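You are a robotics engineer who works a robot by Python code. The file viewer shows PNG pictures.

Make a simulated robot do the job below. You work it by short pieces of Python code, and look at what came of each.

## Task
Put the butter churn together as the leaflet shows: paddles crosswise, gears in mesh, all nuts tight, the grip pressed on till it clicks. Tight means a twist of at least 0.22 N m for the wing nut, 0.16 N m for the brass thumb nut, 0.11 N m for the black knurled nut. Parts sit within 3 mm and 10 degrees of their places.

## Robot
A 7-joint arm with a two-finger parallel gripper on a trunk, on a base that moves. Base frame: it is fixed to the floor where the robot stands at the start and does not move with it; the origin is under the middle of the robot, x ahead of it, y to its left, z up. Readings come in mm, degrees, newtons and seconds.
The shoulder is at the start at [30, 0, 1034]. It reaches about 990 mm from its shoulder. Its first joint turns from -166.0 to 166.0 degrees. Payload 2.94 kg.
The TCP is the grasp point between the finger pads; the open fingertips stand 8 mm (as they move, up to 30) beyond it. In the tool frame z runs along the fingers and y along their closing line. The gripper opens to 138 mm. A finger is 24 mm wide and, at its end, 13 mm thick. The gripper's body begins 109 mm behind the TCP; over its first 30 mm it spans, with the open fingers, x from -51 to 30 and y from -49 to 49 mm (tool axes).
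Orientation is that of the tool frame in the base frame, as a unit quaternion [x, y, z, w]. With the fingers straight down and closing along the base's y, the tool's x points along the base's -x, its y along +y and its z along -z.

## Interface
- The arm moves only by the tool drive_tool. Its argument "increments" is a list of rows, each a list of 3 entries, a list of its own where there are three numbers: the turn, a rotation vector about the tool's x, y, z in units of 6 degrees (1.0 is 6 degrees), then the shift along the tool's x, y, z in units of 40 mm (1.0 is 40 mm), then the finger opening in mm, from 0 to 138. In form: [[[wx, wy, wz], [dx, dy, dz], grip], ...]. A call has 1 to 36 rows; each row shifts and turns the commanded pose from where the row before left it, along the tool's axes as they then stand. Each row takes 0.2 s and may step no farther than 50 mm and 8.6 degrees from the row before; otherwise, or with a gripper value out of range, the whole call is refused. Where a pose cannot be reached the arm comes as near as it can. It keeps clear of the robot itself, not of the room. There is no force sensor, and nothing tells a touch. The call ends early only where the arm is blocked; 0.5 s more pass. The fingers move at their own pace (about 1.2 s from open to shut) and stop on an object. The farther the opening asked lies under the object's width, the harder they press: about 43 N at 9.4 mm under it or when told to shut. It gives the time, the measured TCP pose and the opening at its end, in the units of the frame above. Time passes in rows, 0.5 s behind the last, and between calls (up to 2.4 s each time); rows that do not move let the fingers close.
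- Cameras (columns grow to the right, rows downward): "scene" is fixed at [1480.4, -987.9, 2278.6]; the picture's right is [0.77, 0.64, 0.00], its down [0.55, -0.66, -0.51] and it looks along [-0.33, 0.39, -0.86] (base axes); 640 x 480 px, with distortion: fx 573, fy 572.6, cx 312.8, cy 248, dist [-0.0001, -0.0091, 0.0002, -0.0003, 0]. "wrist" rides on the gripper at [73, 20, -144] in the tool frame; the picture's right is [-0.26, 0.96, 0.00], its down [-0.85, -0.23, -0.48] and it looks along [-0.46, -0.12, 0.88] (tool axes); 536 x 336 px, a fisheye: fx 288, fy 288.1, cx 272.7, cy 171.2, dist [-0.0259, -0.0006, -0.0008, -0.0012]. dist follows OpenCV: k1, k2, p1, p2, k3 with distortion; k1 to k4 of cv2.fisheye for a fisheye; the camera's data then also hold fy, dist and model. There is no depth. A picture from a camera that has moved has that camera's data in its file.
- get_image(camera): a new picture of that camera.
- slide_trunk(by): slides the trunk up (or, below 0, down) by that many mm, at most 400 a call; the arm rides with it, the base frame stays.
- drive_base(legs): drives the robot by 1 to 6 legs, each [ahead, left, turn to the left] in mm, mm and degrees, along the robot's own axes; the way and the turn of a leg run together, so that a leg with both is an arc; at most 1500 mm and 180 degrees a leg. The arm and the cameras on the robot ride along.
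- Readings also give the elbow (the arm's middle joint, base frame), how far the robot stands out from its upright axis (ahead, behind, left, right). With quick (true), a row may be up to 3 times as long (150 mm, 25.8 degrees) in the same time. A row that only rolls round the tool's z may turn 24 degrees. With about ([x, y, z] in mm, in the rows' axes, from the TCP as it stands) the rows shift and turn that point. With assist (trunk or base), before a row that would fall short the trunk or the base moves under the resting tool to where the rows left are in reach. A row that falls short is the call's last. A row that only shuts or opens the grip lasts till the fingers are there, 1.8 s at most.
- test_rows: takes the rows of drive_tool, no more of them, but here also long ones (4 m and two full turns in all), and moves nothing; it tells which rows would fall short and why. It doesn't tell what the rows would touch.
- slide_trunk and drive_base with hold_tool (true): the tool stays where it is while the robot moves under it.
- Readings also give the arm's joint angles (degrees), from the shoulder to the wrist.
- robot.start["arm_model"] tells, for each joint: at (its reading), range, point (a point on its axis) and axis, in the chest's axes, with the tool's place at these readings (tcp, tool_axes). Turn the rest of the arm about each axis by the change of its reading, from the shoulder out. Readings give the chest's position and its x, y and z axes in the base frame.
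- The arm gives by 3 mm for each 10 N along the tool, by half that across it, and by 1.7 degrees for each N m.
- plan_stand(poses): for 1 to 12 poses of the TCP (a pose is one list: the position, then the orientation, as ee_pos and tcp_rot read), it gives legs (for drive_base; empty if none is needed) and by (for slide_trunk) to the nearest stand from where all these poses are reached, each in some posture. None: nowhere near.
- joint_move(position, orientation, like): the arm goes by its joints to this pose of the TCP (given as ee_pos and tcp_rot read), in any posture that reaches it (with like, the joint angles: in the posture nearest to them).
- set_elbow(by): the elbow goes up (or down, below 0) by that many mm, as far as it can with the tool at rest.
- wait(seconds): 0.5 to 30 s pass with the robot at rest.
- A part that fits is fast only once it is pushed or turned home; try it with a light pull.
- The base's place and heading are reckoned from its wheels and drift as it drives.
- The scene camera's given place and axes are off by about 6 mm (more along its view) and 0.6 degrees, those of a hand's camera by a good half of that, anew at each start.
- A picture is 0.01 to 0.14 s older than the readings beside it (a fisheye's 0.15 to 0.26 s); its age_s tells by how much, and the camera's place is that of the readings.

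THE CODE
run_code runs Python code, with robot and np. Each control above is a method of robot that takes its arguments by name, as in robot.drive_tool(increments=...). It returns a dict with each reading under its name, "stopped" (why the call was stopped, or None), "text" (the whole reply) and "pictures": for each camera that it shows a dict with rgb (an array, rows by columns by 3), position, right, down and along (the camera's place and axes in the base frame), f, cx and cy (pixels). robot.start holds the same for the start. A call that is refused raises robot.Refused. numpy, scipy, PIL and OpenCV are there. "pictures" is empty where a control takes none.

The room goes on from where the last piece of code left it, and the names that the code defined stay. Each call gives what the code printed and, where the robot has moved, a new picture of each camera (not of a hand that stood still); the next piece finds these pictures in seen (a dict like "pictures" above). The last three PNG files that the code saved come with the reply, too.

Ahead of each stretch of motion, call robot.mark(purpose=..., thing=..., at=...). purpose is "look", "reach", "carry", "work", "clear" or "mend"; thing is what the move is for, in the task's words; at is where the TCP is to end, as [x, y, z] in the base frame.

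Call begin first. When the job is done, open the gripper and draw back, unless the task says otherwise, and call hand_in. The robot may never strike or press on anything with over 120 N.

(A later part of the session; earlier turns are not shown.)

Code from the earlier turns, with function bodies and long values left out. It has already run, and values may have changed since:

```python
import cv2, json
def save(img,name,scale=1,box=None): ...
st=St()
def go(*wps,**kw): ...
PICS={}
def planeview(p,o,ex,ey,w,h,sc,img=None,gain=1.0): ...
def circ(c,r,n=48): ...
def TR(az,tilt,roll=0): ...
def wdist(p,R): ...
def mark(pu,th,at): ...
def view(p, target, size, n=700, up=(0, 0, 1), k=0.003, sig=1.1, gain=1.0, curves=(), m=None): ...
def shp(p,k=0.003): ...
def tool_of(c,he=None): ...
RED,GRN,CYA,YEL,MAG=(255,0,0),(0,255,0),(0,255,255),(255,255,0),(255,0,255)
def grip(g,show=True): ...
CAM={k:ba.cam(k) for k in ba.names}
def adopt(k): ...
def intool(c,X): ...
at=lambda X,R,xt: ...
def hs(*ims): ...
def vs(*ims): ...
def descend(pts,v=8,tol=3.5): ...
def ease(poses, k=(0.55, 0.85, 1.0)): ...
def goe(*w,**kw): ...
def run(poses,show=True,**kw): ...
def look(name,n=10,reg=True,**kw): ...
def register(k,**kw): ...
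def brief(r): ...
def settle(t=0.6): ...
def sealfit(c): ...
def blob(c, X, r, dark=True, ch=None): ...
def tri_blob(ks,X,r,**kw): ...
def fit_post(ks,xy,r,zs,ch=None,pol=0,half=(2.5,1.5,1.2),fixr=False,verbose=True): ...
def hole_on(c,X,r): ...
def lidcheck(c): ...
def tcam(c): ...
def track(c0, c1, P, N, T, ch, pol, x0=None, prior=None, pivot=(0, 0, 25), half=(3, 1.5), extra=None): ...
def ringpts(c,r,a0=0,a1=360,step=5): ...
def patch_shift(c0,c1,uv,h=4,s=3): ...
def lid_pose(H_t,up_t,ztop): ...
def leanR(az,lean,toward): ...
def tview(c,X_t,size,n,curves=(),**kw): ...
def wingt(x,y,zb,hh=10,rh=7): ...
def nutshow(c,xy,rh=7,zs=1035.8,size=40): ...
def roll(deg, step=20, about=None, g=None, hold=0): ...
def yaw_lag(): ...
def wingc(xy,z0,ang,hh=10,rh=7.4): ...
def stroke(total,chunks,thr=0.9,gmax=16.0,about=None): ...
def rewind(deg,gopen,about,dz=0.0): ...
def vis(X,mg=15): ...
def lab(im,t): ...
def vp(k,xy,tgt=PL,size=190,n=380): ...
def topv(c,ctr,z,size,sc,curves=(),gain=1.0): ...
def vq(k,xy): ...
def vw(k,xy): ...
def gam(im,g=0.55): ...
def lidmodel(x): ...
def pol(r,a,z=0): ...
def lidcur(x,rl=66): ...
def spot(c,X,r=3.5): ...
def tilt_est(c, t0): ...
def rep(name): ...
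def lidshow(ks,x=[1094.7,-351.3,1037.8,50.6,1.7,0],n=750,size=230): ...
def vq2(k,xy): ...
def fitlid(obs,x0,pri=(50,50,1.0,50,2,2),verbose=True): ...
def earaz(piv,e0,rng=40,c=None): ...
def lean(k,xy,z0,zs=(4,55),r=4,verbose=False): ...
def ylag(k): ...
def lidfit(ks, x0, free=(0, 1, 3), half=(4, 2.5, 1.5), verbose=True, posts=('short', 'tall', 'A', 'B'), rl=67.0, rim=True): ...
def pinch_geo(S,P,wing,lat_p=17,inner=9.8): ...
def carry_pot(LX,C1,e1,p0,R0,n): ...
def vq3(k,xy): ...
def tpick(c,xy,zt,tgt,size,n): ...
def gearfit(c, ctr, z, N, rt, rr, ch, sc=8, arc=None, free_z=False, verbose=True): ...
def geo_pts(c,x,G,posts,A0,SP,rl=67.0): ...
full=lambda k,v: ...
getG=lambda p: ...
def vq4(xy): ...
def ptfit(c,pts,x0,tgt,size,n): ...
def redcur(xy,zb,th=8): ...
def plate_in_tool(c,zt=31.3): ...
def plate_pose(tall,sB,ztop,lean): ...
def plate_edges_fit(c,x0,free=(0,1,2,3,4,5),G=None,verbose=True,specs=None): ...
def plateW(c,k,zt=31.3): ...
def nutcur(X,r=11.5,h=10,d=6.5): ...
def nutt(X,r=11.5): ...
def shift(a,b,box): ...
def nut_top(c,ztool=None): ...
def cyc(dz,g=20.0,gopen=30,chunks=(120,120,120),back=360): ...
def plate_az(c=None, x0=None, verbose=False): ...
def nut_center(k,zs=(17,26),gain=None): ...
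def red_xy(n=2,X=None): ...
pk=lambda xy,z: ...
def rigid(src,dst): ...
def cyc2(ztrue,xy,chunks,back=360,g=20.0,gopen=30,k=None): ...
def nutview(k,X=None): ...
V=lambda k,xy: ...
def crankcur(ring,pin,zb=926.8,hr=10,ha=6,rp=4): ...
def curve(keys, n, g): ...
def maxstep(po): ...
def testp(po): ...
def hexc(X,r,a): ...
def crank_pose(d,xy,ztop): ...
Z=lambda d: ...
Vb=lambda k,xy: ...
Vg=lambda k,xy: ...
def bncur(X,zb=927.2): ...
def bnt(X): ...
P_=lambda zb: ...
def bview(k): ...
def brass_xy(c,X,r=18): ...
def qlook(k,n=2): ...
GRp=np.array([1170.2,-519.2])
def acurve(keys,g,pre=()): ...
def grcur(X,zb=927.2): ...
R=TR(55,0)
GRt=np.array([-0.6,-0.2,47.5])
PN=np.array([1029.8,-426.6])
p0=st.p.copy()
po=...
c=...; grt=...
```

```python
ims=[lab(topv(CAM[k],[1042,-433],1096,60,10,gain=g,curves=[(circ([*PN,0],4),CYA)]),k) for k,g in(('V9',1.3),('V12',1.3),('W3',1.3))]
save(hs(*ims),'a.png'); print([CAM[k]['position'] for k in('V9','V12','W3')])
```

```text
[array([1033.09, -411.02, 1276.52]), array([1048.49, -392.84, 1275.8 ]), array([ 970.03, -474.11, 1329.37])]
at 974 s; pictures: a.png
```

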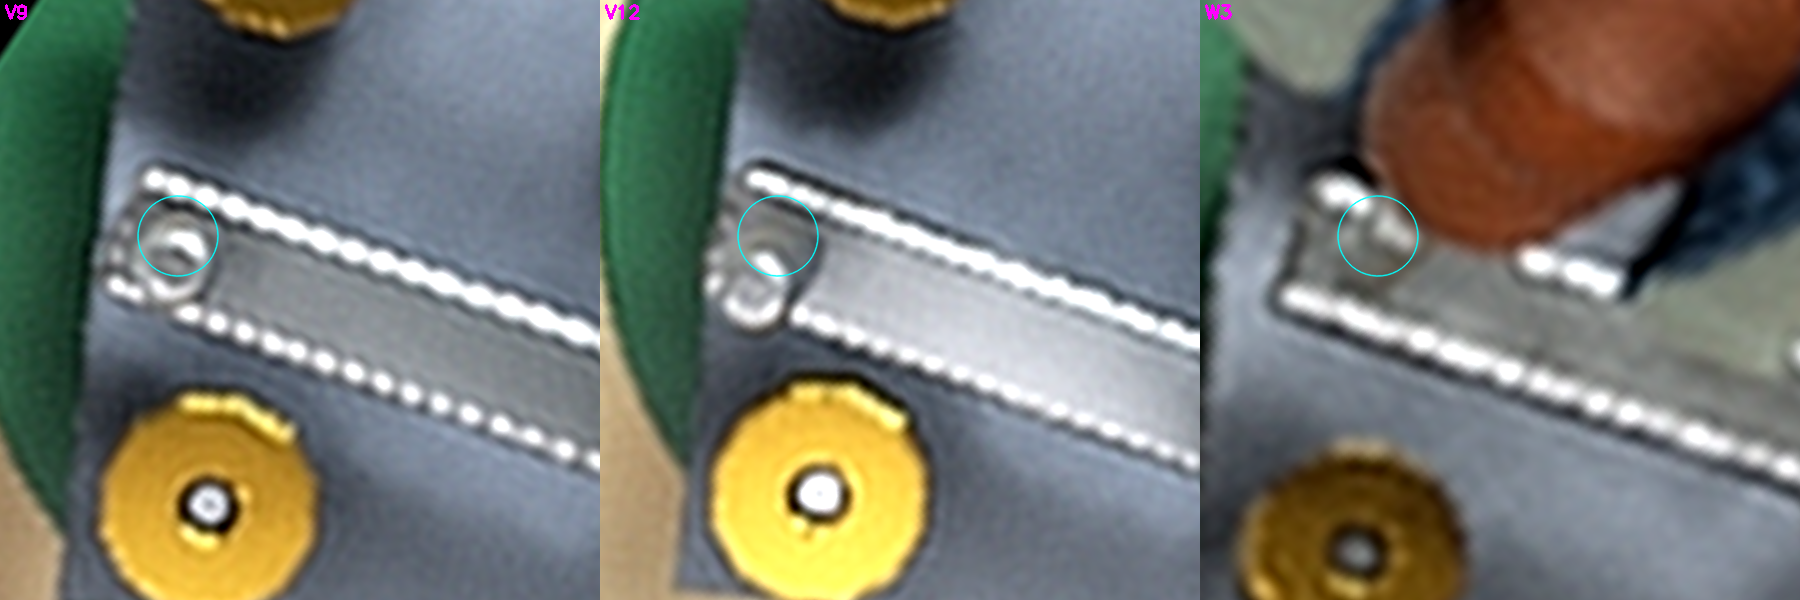

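```python
def armc(pin,az,z,w=13.6,end=6.8):
    P=np.r_[pin,z]; d=np.array(pol(1,az)); n=np.array(pol(1,az+90))
    return [(np.array([P-d*50+n*w/2,P+d*end+n*w/2,P+d*end-n*w/2,P-d*50-n*w/2]),RED),(circ(P,4),YEL),(circ(P+[0,0,20],4),CYA)]
ims=[lab(view(CAM[k],[1034,-429,1098],40,520,gain=1.3,curves=armc(p,160,1095)),k) for k,p in(('V9',(1029.5,-427.7)),('V12',(1029.5,-427.7)),('W3',(1028.6,-427.2)))]
im2=[lab(view(CAM[k],[1034,-429,1098],40,520,gain=1.3),k) for k in('V9','V12','W3')]
save(vs(hs(*ims),hs(*im2)),'a.png')
```

```text
at 974 s; pictures: a.png
```

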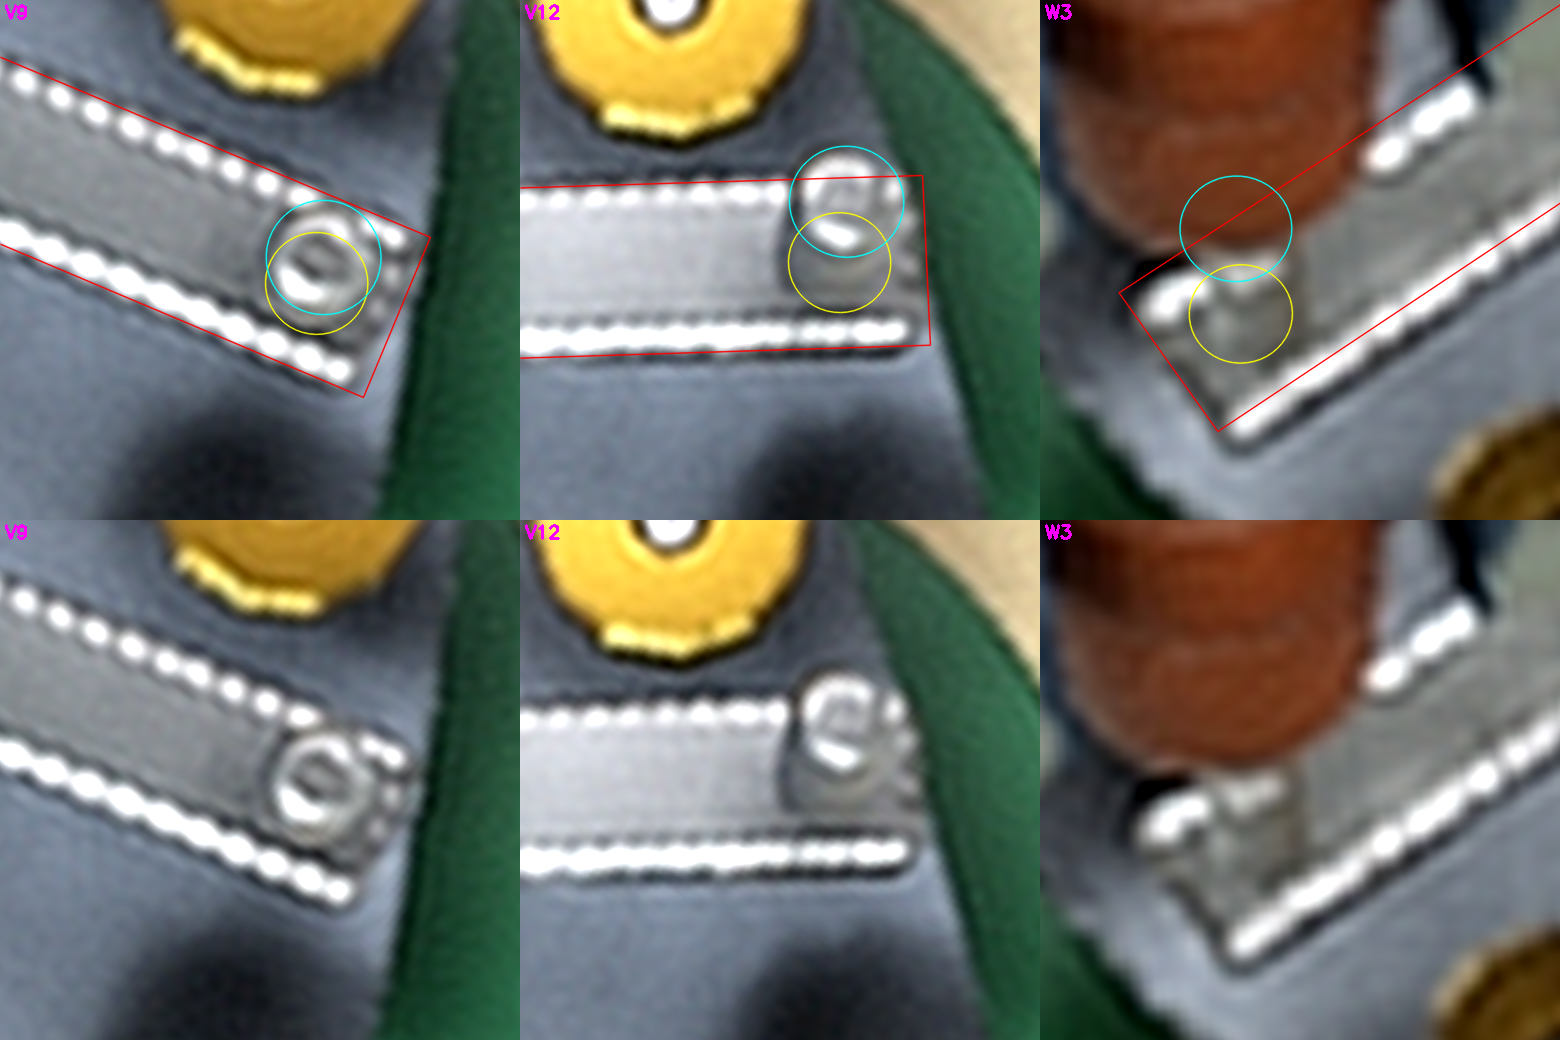

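```python
adopt('W3'); PN=np.array([1028.5,-428.3]); R=TR(55,0); GRt=np.array([-0.3,-0.1,47.5]); P_=lambda zb: at([*PN,zb],R,GRt)
goe(dict(p=P_(1128),R=R,n=1),dict(p=P_(1118.5),v=8)); settle(0.6); look('W4',n=6); c=CAM['W4']; tp_,tR_=tool_of(c); print(tp_+tR_.apply(GRt))
SBw=np.array([1031.8,-457.2,1079.5])
save(vs(*[hs(lab(view(CAM[k],[1034,-429,1098],40,520,gain=1.3,curves=armc(PN,160,1095)),k),view(CAM[k],SBw,30,520,gain=1.5,curves=[(circ(SBw,2.6),CYA)]),tview(CAM[k],GRt-[0,0,18],54,520,gain=1.4,curves=grt(GRt))) for k in('W3','W4')]),'a.png')
```

```text
t 974.7 pos [1030.8 -429.7 1168.5] err [ 2.5 -1.2  2.5] rot err [-0.46 -0.11  0.19] gap 25.7 J [50.5, 42.9, 12.6, 58.8, -9.0, 79.2, -8.7] stop None
W4 n 3486 med px 0.13 tool [1029.06 -428.68 1168.05] [54.94 -0.09 -0.21] d [ 0.08 -0.04 -0.27 -0.38  0.11  0.2 ] sd [0.01 0.01 0.   0.08 0.08 0.05] vs cmd 
   true - cmd [ 0.81 -0.19  2.05] [-0.2  -0.12 -0.06]
[1029.41 -428.65 1120.55]
at 975 s; pictures: scene, wrist, a.png
```

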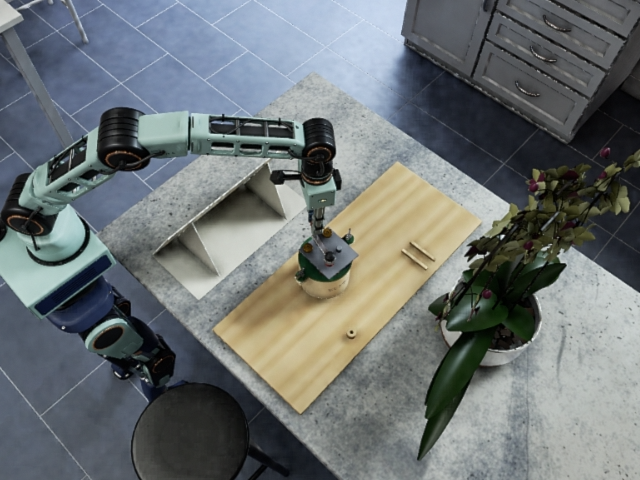

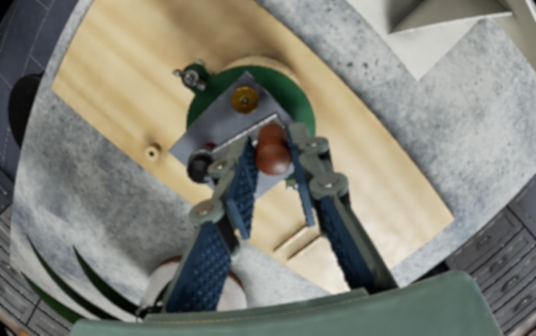

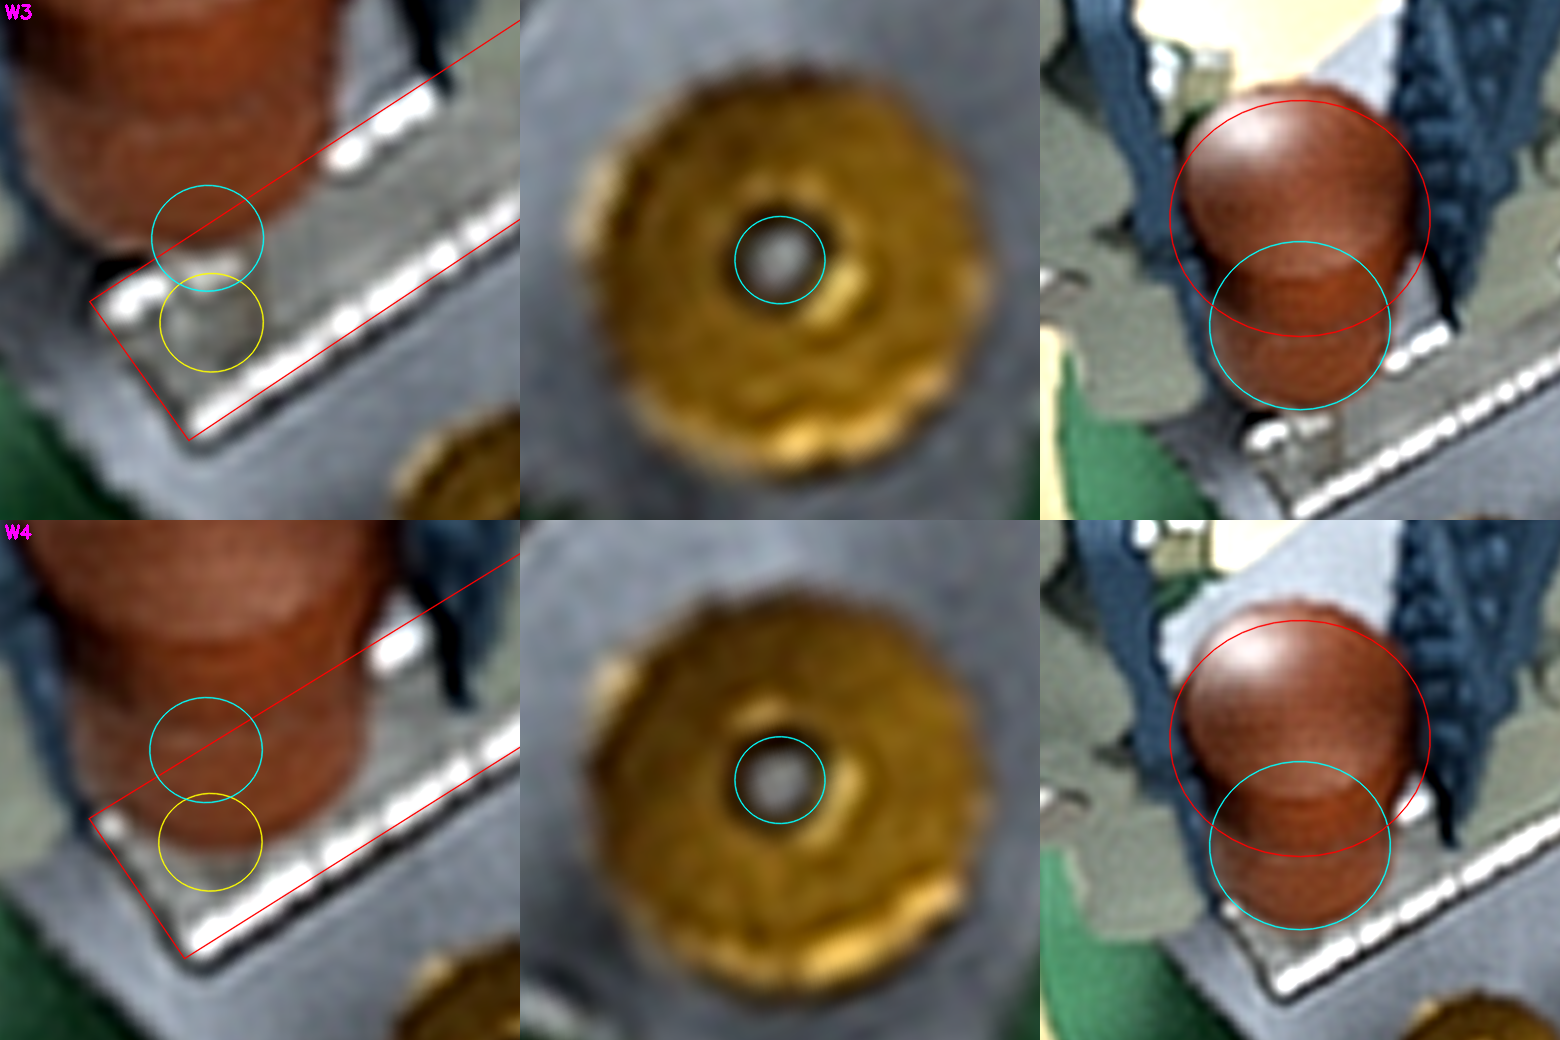

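```python
adopt('W4'); go(dict(p=P_(1118),R=R,n=1),show=False)
descend([P_(1111),P_(1104),P_(1099),P_(1095)],v=3.5,tol=2.4); settle(0.6); look('W5',n=6); c=CAM['W5']; tp_,tR_=tool_of(c); print(tp_+tR_.apply(GRt))
save(vs(*[hs(lab(view(CAM[k],[1034,-429,1098],40,520,gain=1.3,curves=armc(PN,160,1095)),k),view(CAM[k],SBw,30,520,gain=1.5,curves=[(circ(SBw,2.6),CYA)]),tview(CAM[k],GRt-[0,0,18],54,520,gain=1.4,curves=grt(GRt))) for k in('W4','W5')]),'a.png')
```

```text
at [1028.2 -428.5 1158.5] lag [ 1.02 -1.78  1.3 ] gap 25.7
at [1028.2 -428.5 1151.5] lag [ 1.72 -1.88 -0.2 ] gap 25.7
at [1028.2 -428.5 1146.5] lag [ 1.42 -1.48 -0.4 ] gap 25.7
at [1028.2 -428.5 1142.5] lag [1.72 0.22 1.8 ] gap 25.7
W5 n 3372 med px 0.13 tool [1029.28 -427.8  1143.74] [54.94  0.03  0.28] d [ 0.08 -0.05 -0.29 -0.15  1.01  0.92] sd [0.01 0.01 0.   0.08 0.07 0.05] vs cmd 
   true - cmd [1.04 0.69 1.24] [ 0.18  0.21 -0.06]
[1029.36 -427.46 1096.24]
at 979 s; pictures: scene, wrist, a.png
```

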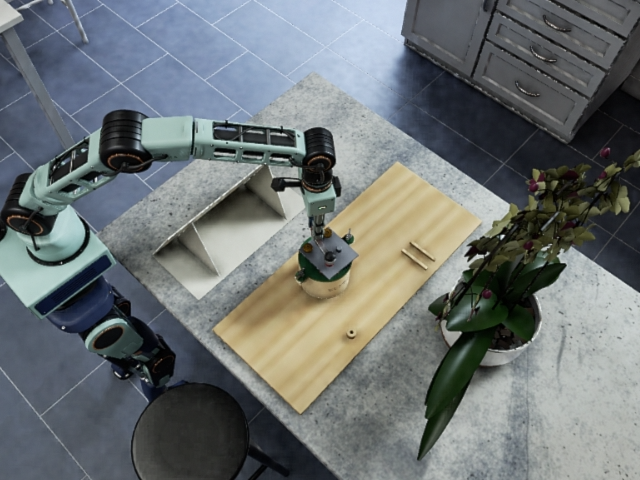

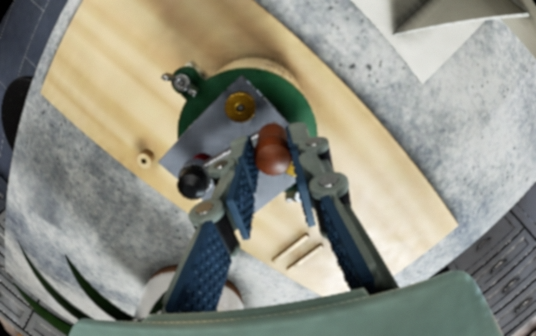

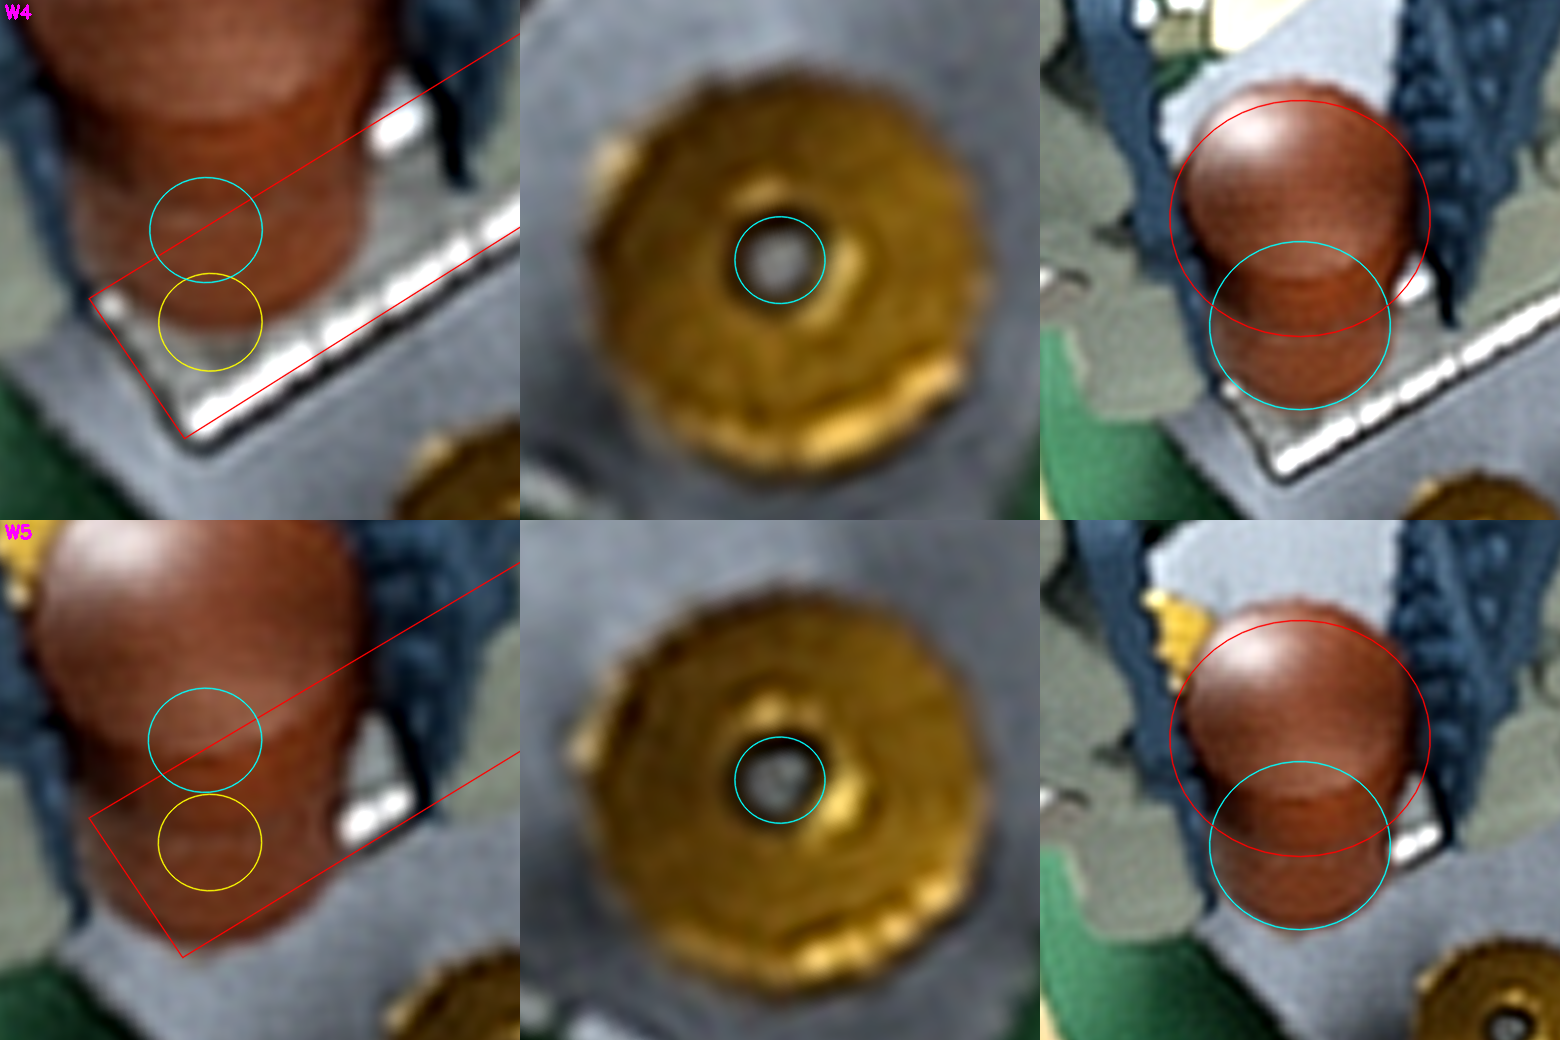

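```python
mark('work','brown grip',st.p+[0,0,-7])
def grip_shift(k,ref='W5'):
    a=CAM[ref]['f32']; b=CAM[k]['f32']
    ch=lambda f: cv2.GaussianBlur(((f[...,0]-f[...,2])/(f.sum(2)+30)).astype(np.float32),(0,0),0.7)
    A,B=ch(a),ch(b); x0,y0,x1,y1=260,120,286,180; W=np.array([[1,0,x0],[0,1,y0]],np.float32)
    _,W=cv2.findTransformECC(A[y0:y1,x0:x1].copy(),B,W,cv2.MOTION_TRANSLATION,(3,60,1e-5),None,1); return W[:,2]-[x0,y0]
p0=st.p.copy()
for i,dz in enumerate((-2.5,-5,-7.5)):
    go(dict(p=p0+[0,0,dz]),show=False); settle(0.5); k='W6%d'%i; c=qlook(k,4); tp_,tR_=tool_of(c)
    print(dz,'true',np.round(tp_,2),'lag %.2f'%(tp_[2]-st.p[2]),'gap',st.gap,'grip px',np.round(grip_shift(k),2),'t',st.last['clock'])
save(vs(*[hs(lab(view(CAM[k],[1034,-429,1098],40,400,gain=1.3,curves=armc(PN,160,1095)),k),view(CAM[k],SBw,30,400,gain=1.5,curves=[(circ(SBw,2.6),CYA)]),tview(CAM[k],GRt-[0,0,18],54,400,gain=1.4,curves=grt(GRt))) for k in('W5','W60','W61','W62')]),'a.png')
```

```text
-2.5 true [1029.34 -427.25 1141.89] lag 1.89 gap 25.7 grip px [-0.16  0.08] t 980.4
-5 true [1028.38 -427.76 1140.57] lag 3.07 gap 25.7 grip px [-0.77  0.41] t 981.3
-7.5 true [1027.88 -427.85 1139.56] lag 4.56 gap 25.7 grip px [-1.17  0.51] t 982.2
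at 982 s; pictures: scene, wrist, a.png
```

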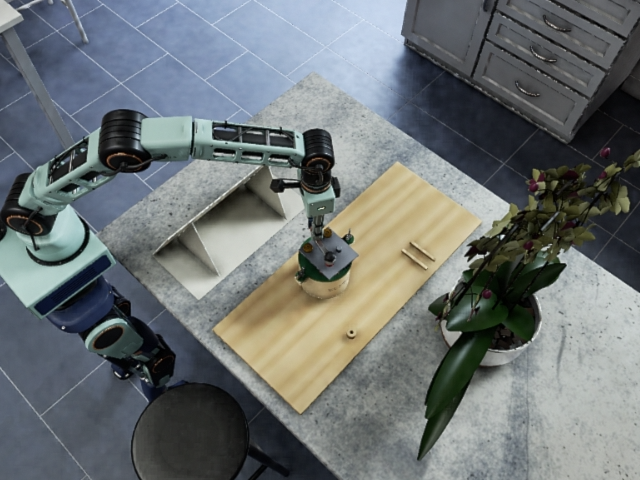

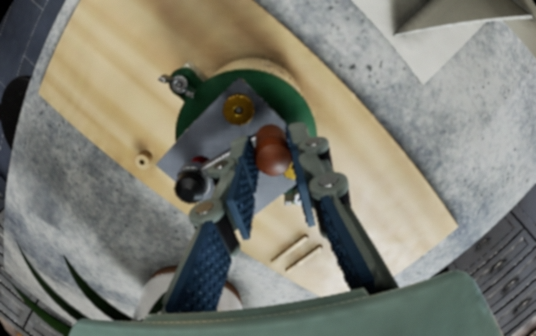

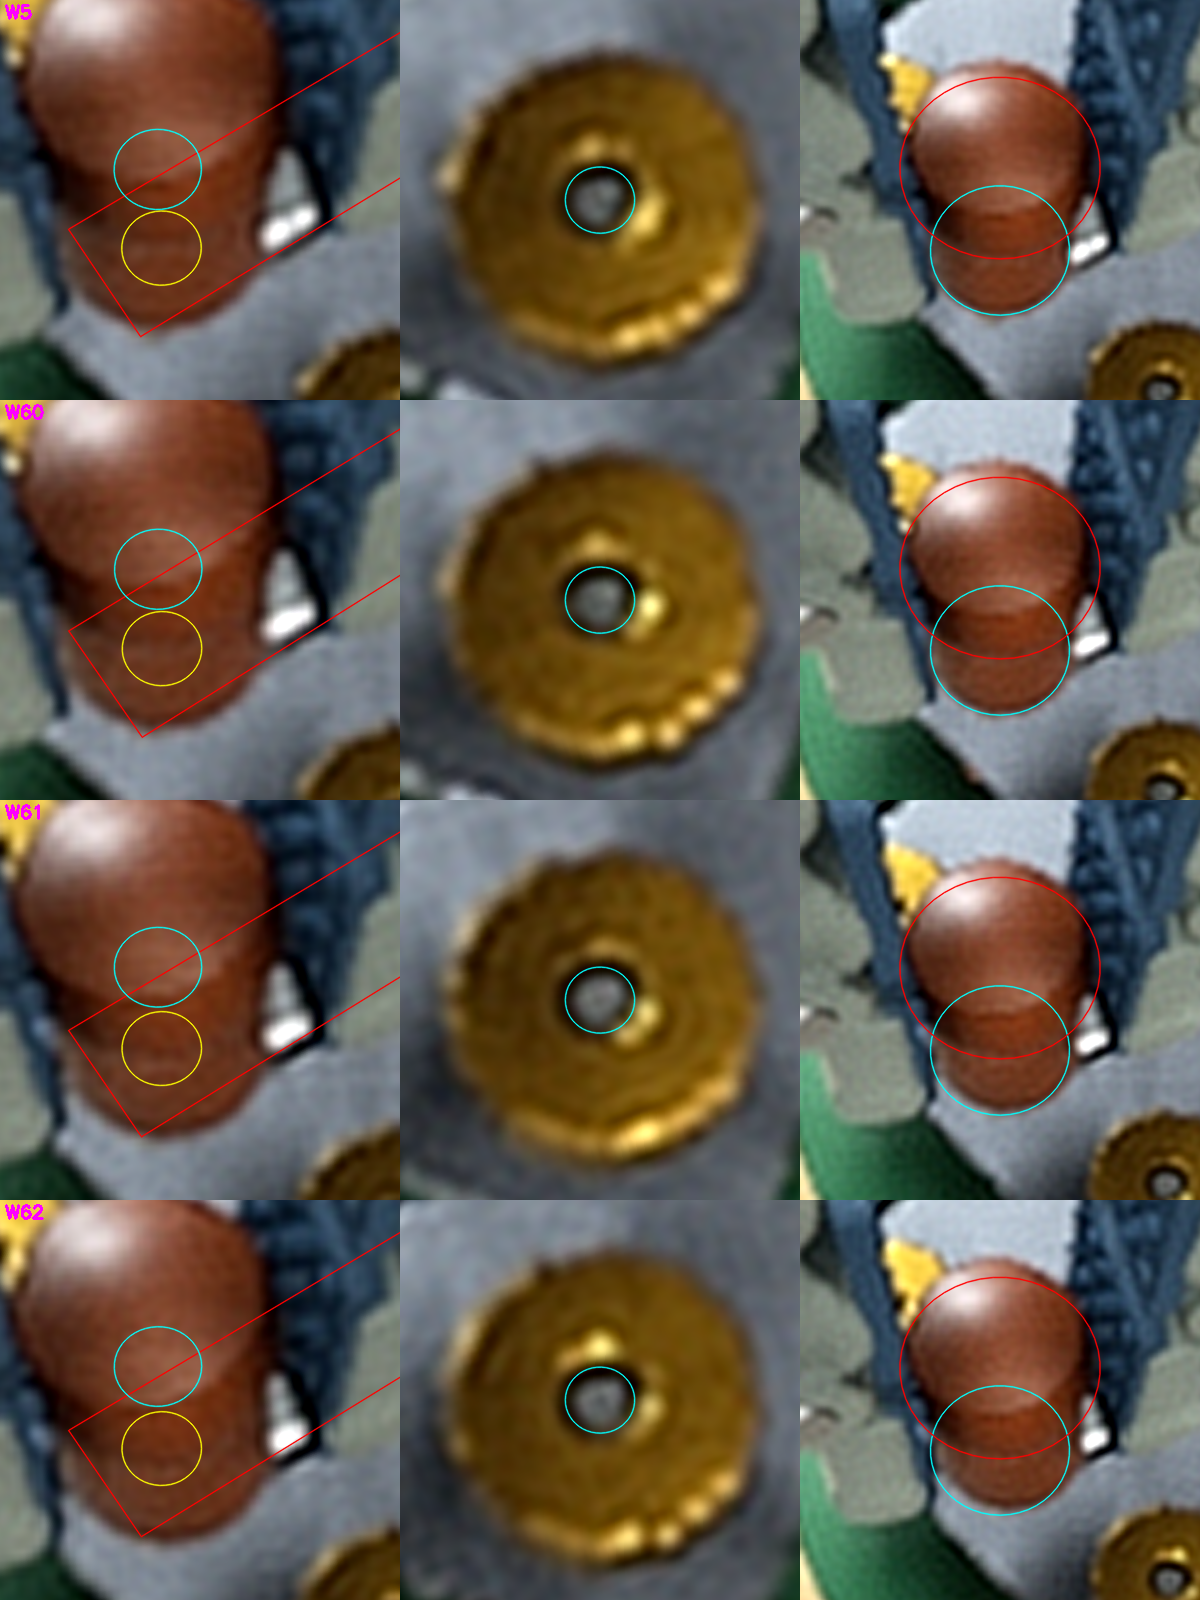

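```python
for i,dz in enumerate((-10,-12.5)):
    go(dict(p=p0+[0,0,dz]),show=False); settle(0.5); k='W7%d'%i; c=qlook(k,4); tp_,tR_=tool_of(c)
    print(dz,'true',np.round(tp_,2),'lag %.2f'%(tp_[2]-st.p[2]),'gap',st.gap,'grip px',np.round(grip_shift(k),2),'t',st.last['clock'])
save(vs(*[hs(lab(view(CAM[k],[1034,-429,1098],40,400,gain=1.3,curves=armc(PN,160,1095)),k),view(CAM[k],[1096,-452.5,1103],50,400,gain=1.7,curves=[(circ([1096,-452.5,1112],5.5),CYA)]),tview(CAM[k],GRt-[0,0,18],54,400,gain=1.4,curves=grt(GRt))) for k in('W5','W62','W70','W71')]),'a.png')
```

```text
-10 true [1026.89 -427.65 1138.47] lag 5.97 gap 25.5 grip px [-1.9   0.88] t 983.2
-12.5 true [1026.79 -427.55 1137.6 ] lag 7.60 gap 25.5 grip px [-2.13  0.88] t 984.2
at 984 s; pictures: scene, wrist, a.png
```

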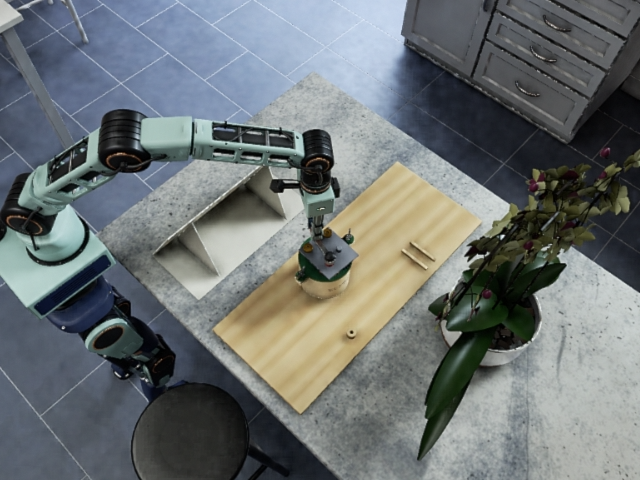

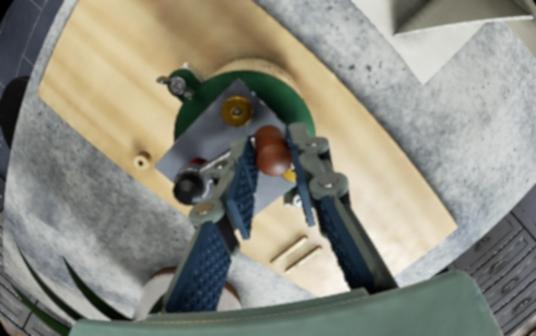

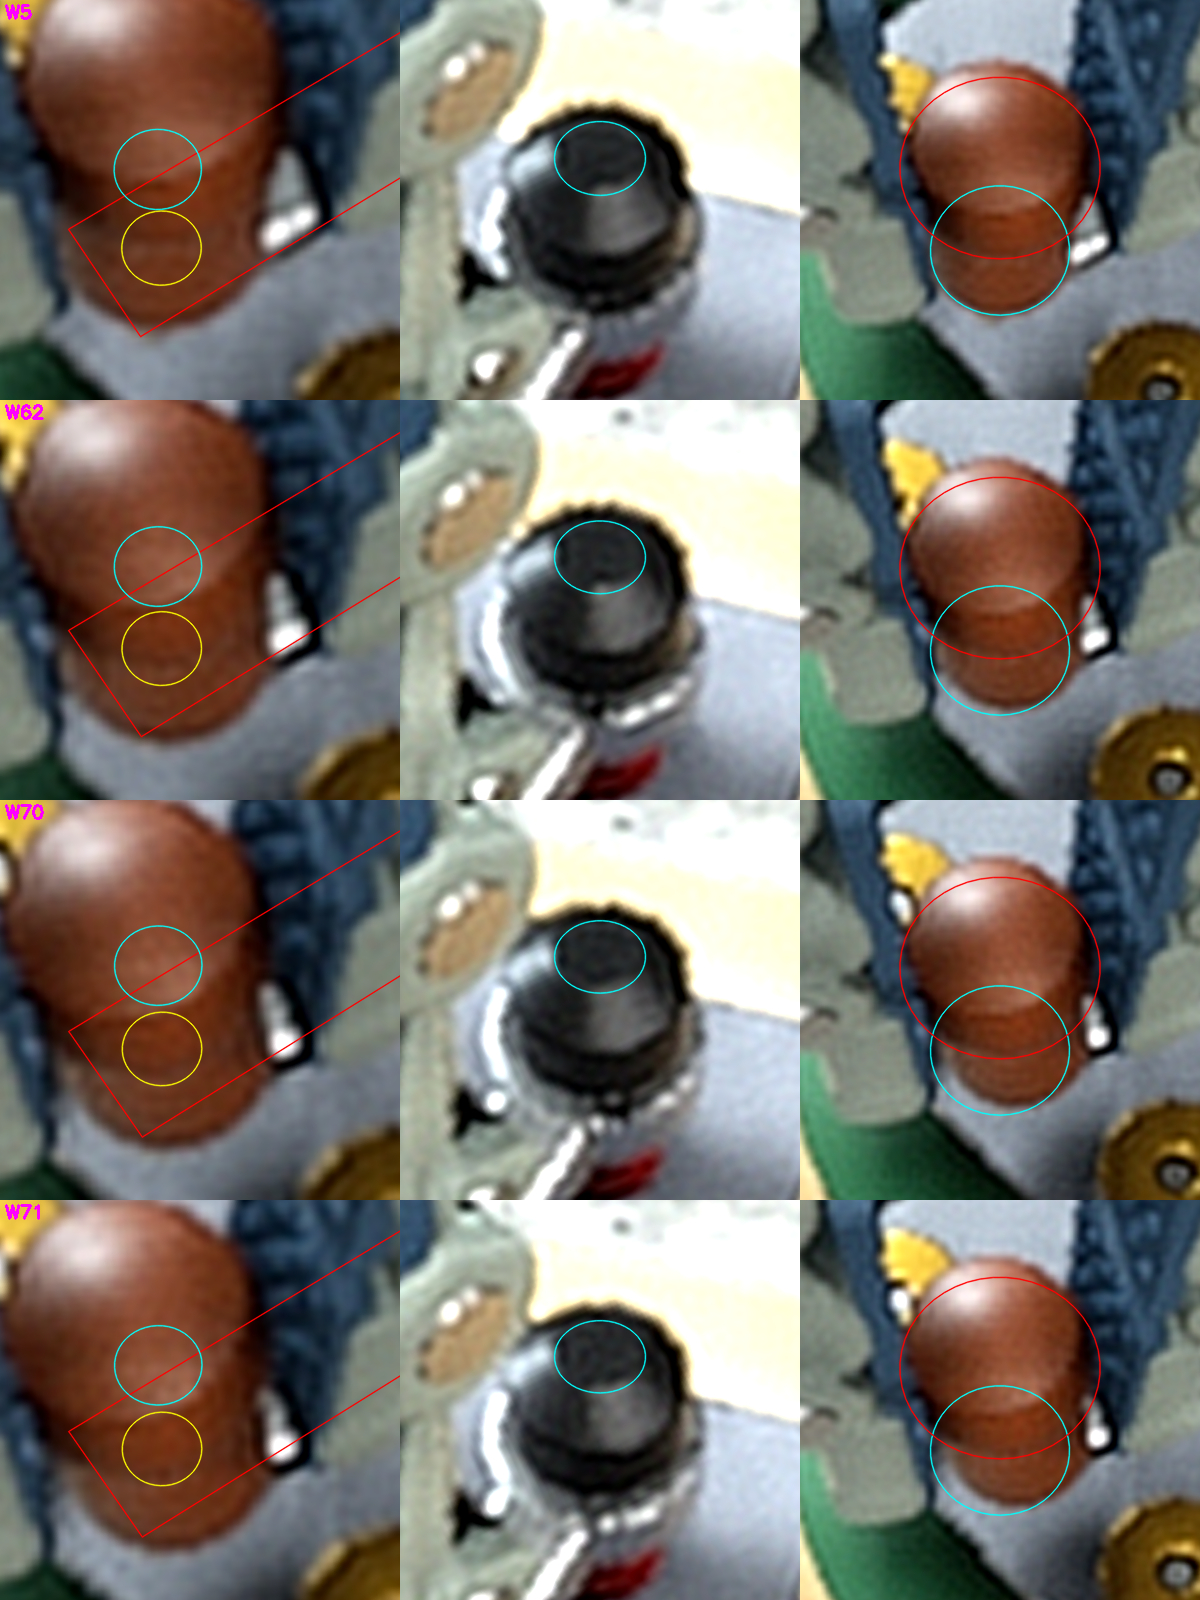

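```python
for i,dz in enumerate((5,8.5)):
    go(dict(p=p0+[0,0,dz],v=5),show=False); settle(0.5); k='W8%d'%i; c=qlook(k,4); tp_,tR_=tool_of(c)
    print(dz,'true',np.round(tp_,2),'lag %.2f'%(tp_[2]-st.p[2]),'gap',st.gap,'grip px',np.round(grip_shift(k),2),'t',st.last['clock'])
    if tp_[2]-st.p[2]<-2.6: break
save(vs(*[hs(lab(view(CAM[k],[1034,-429,1098],40,400,gain=1.3,curves=armc(PN,160,1095)),k),view(CAM[k],SBw,30,400,gain=1.5,curves=[(circ(SBw,2.6),CYA)]),tview(CAM[k],GRt-[0,0,18],54,400,gain=1.4,curves=grt(GRt))) for k in('W5','W80','W81') if k in CAM]),'a.png')
```

```text
5 true [1029.67 -428.54 1146.74] lag -0.76 gap 25.5 grip px [-1.13 -0.74] t 986.1
8.5 true [1030.31 -428.76 1148.98] lag -2.02 gap 25.5 grip px [-0.53 -1.19] t 987.1
at 987 s; pictures: scene, wrist, a.png
```

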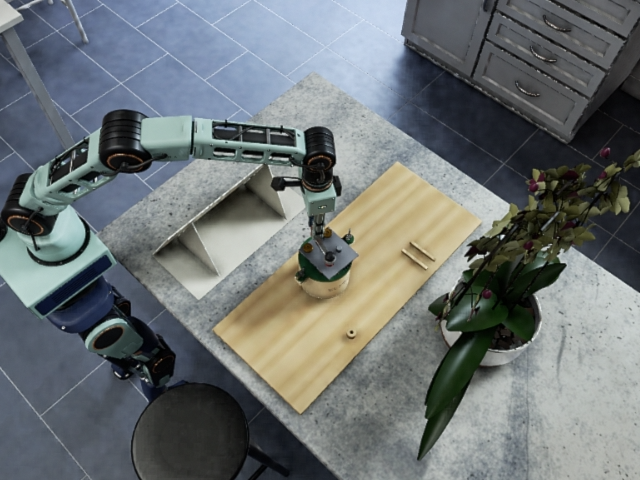

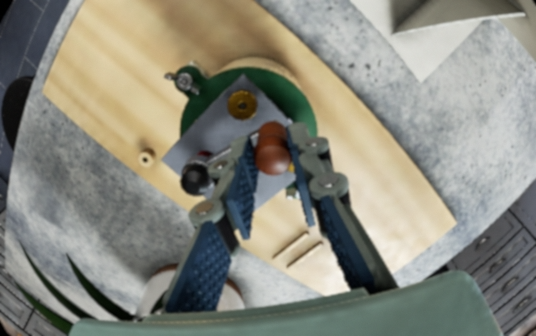

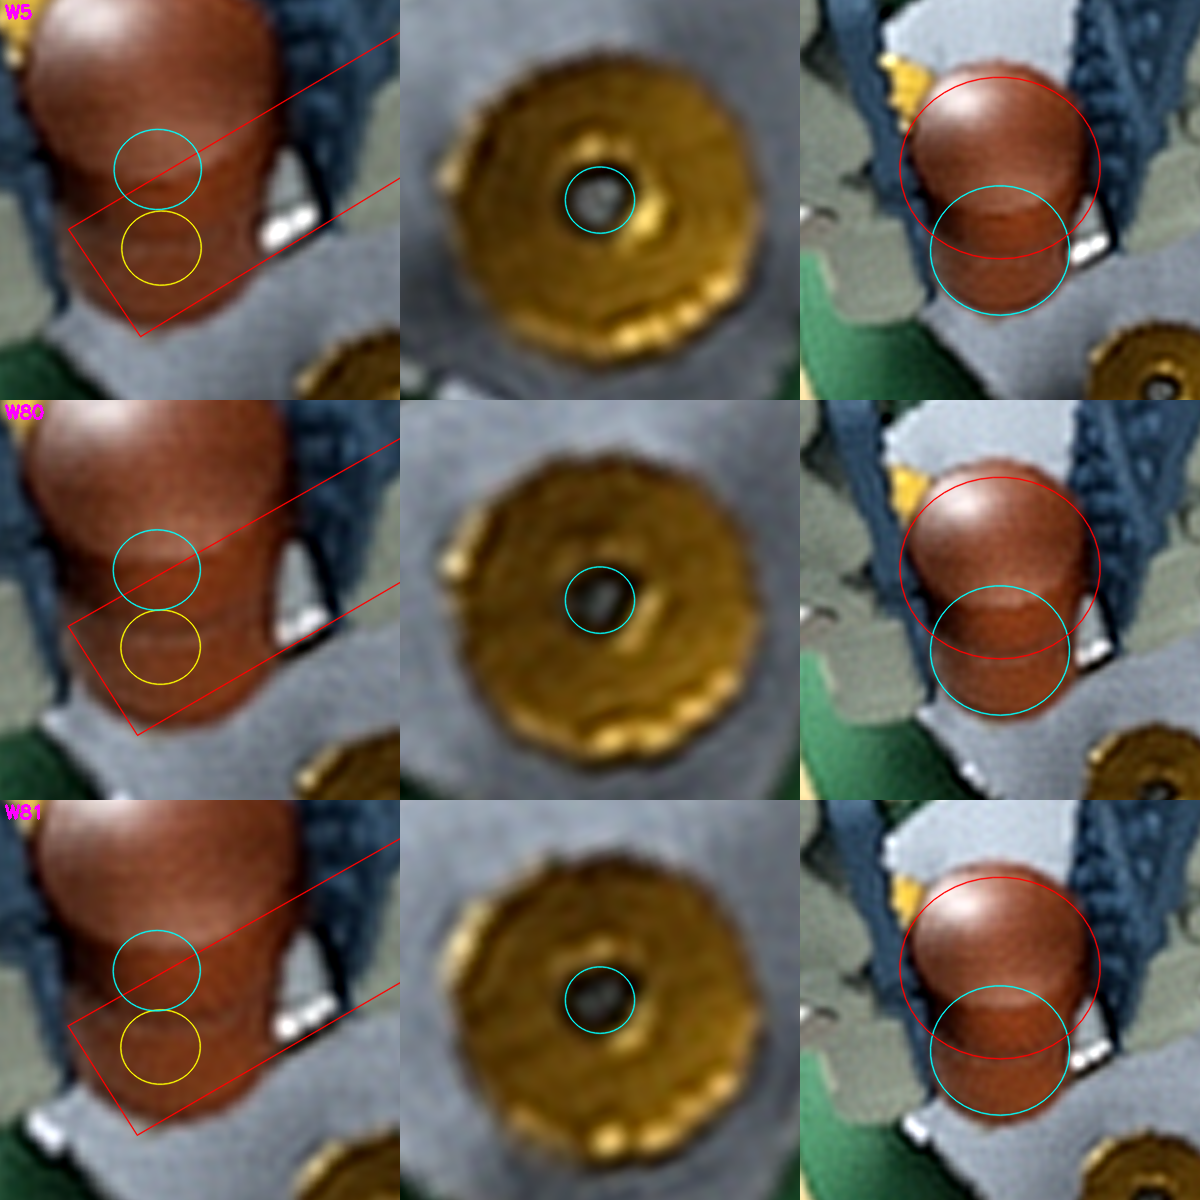

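```python
go(dict(p=p0+[0,0,2.5],v=6),show=False)
W2_=np.array([1056,-510.5]); W1_=np.array([1076,-353.]); ims=[]
for k,X in (('V9',W2_),('V12',W2_),('W5',W2_),('U2',W2_),('V9',W1_),('V8',W1_),('V5',W1_),('T11',W1_)):
    ims.append(lab(topv(CAM[k],X,1056,56,6.8,gain=1.5),k))
save(vs(hs(*ims[:4]),hs(*ims[4:])),'a.png'); print([(k,np.round(CAM[k]['position'])) for k in('V9','V12','W5','U2','V8','V5','T11')])
```

```text
[('V9', array([1033., -411., 1277.])), ('V12', array([1048., -393., 1276.])), ('W5', array([ 971., -476., 1289.])), ('U2', array([1054., -538., 1119.])), ('V8', array([1165., -419., 1277.])), ('V5', array([1169., -432., 1281.])), ('T11', array([1027., -321., 1248.]))]
at 988 s; pictures: scene, wrist, a.png
```

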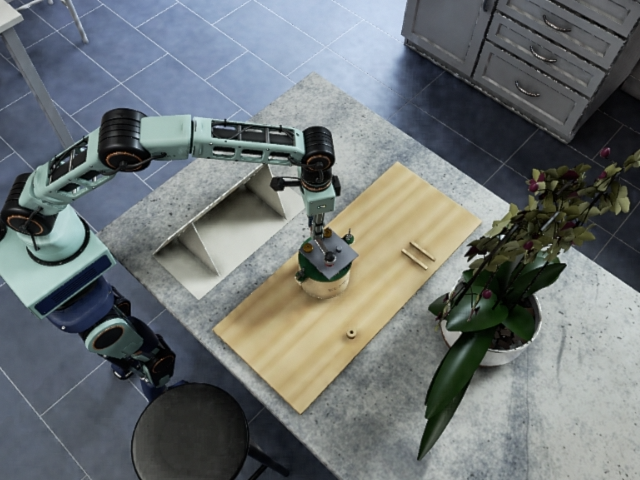

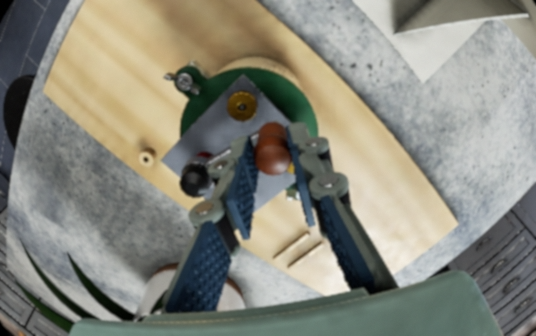

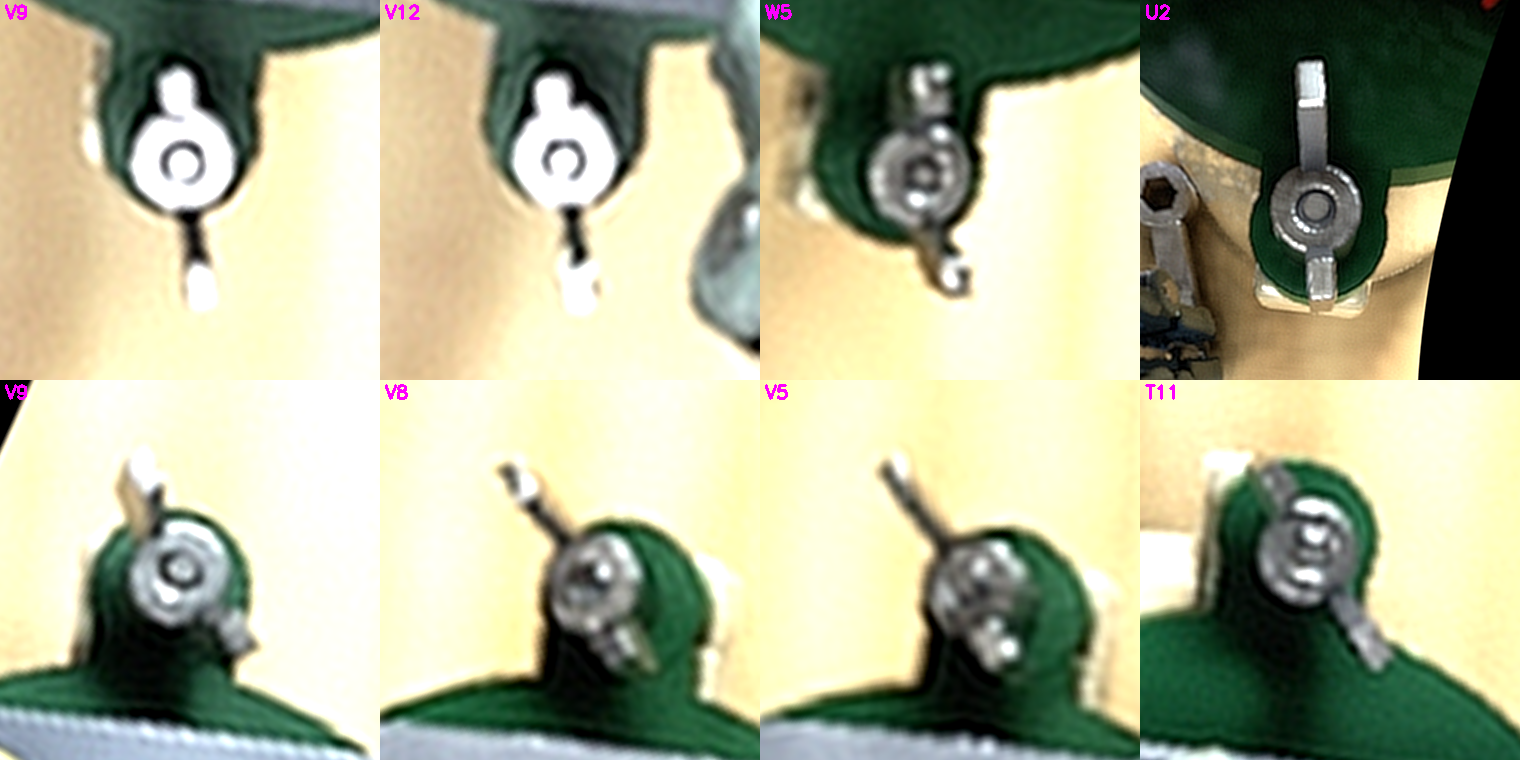

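```python
def side(k,x,gain=1.5):
    c=tcam(CAM[k]); im=planeview(c,[x,0,-15],[0,1,0],[0,0,1],130,110,6,shp(CAM[k]),gain).copy()
    for z in range(-60,41,10):
        Y=int((z+15+55)*6); cv2.line(im,(0,Y),(779,Y),(255,255,0),1); cv2.putText(im,str(z),(2,Y-2),0,0.45,(255,0,255),1)
    for y in range(-60,61,10):
        X=int((y+65)*6); cv2.line(im,(X,0),(X,659),(255,255,0),1); cv2.putText(im,str(y),(X+2,12),0,0.45,(255,0,255),1)
    return lab(im,'   '+k+' %.1f'%PICS[k]['gap'])
save(hs(side('U3',12),side('V4',12)),'a.png')
```

```text
at 988 s; pictures: a.png
```

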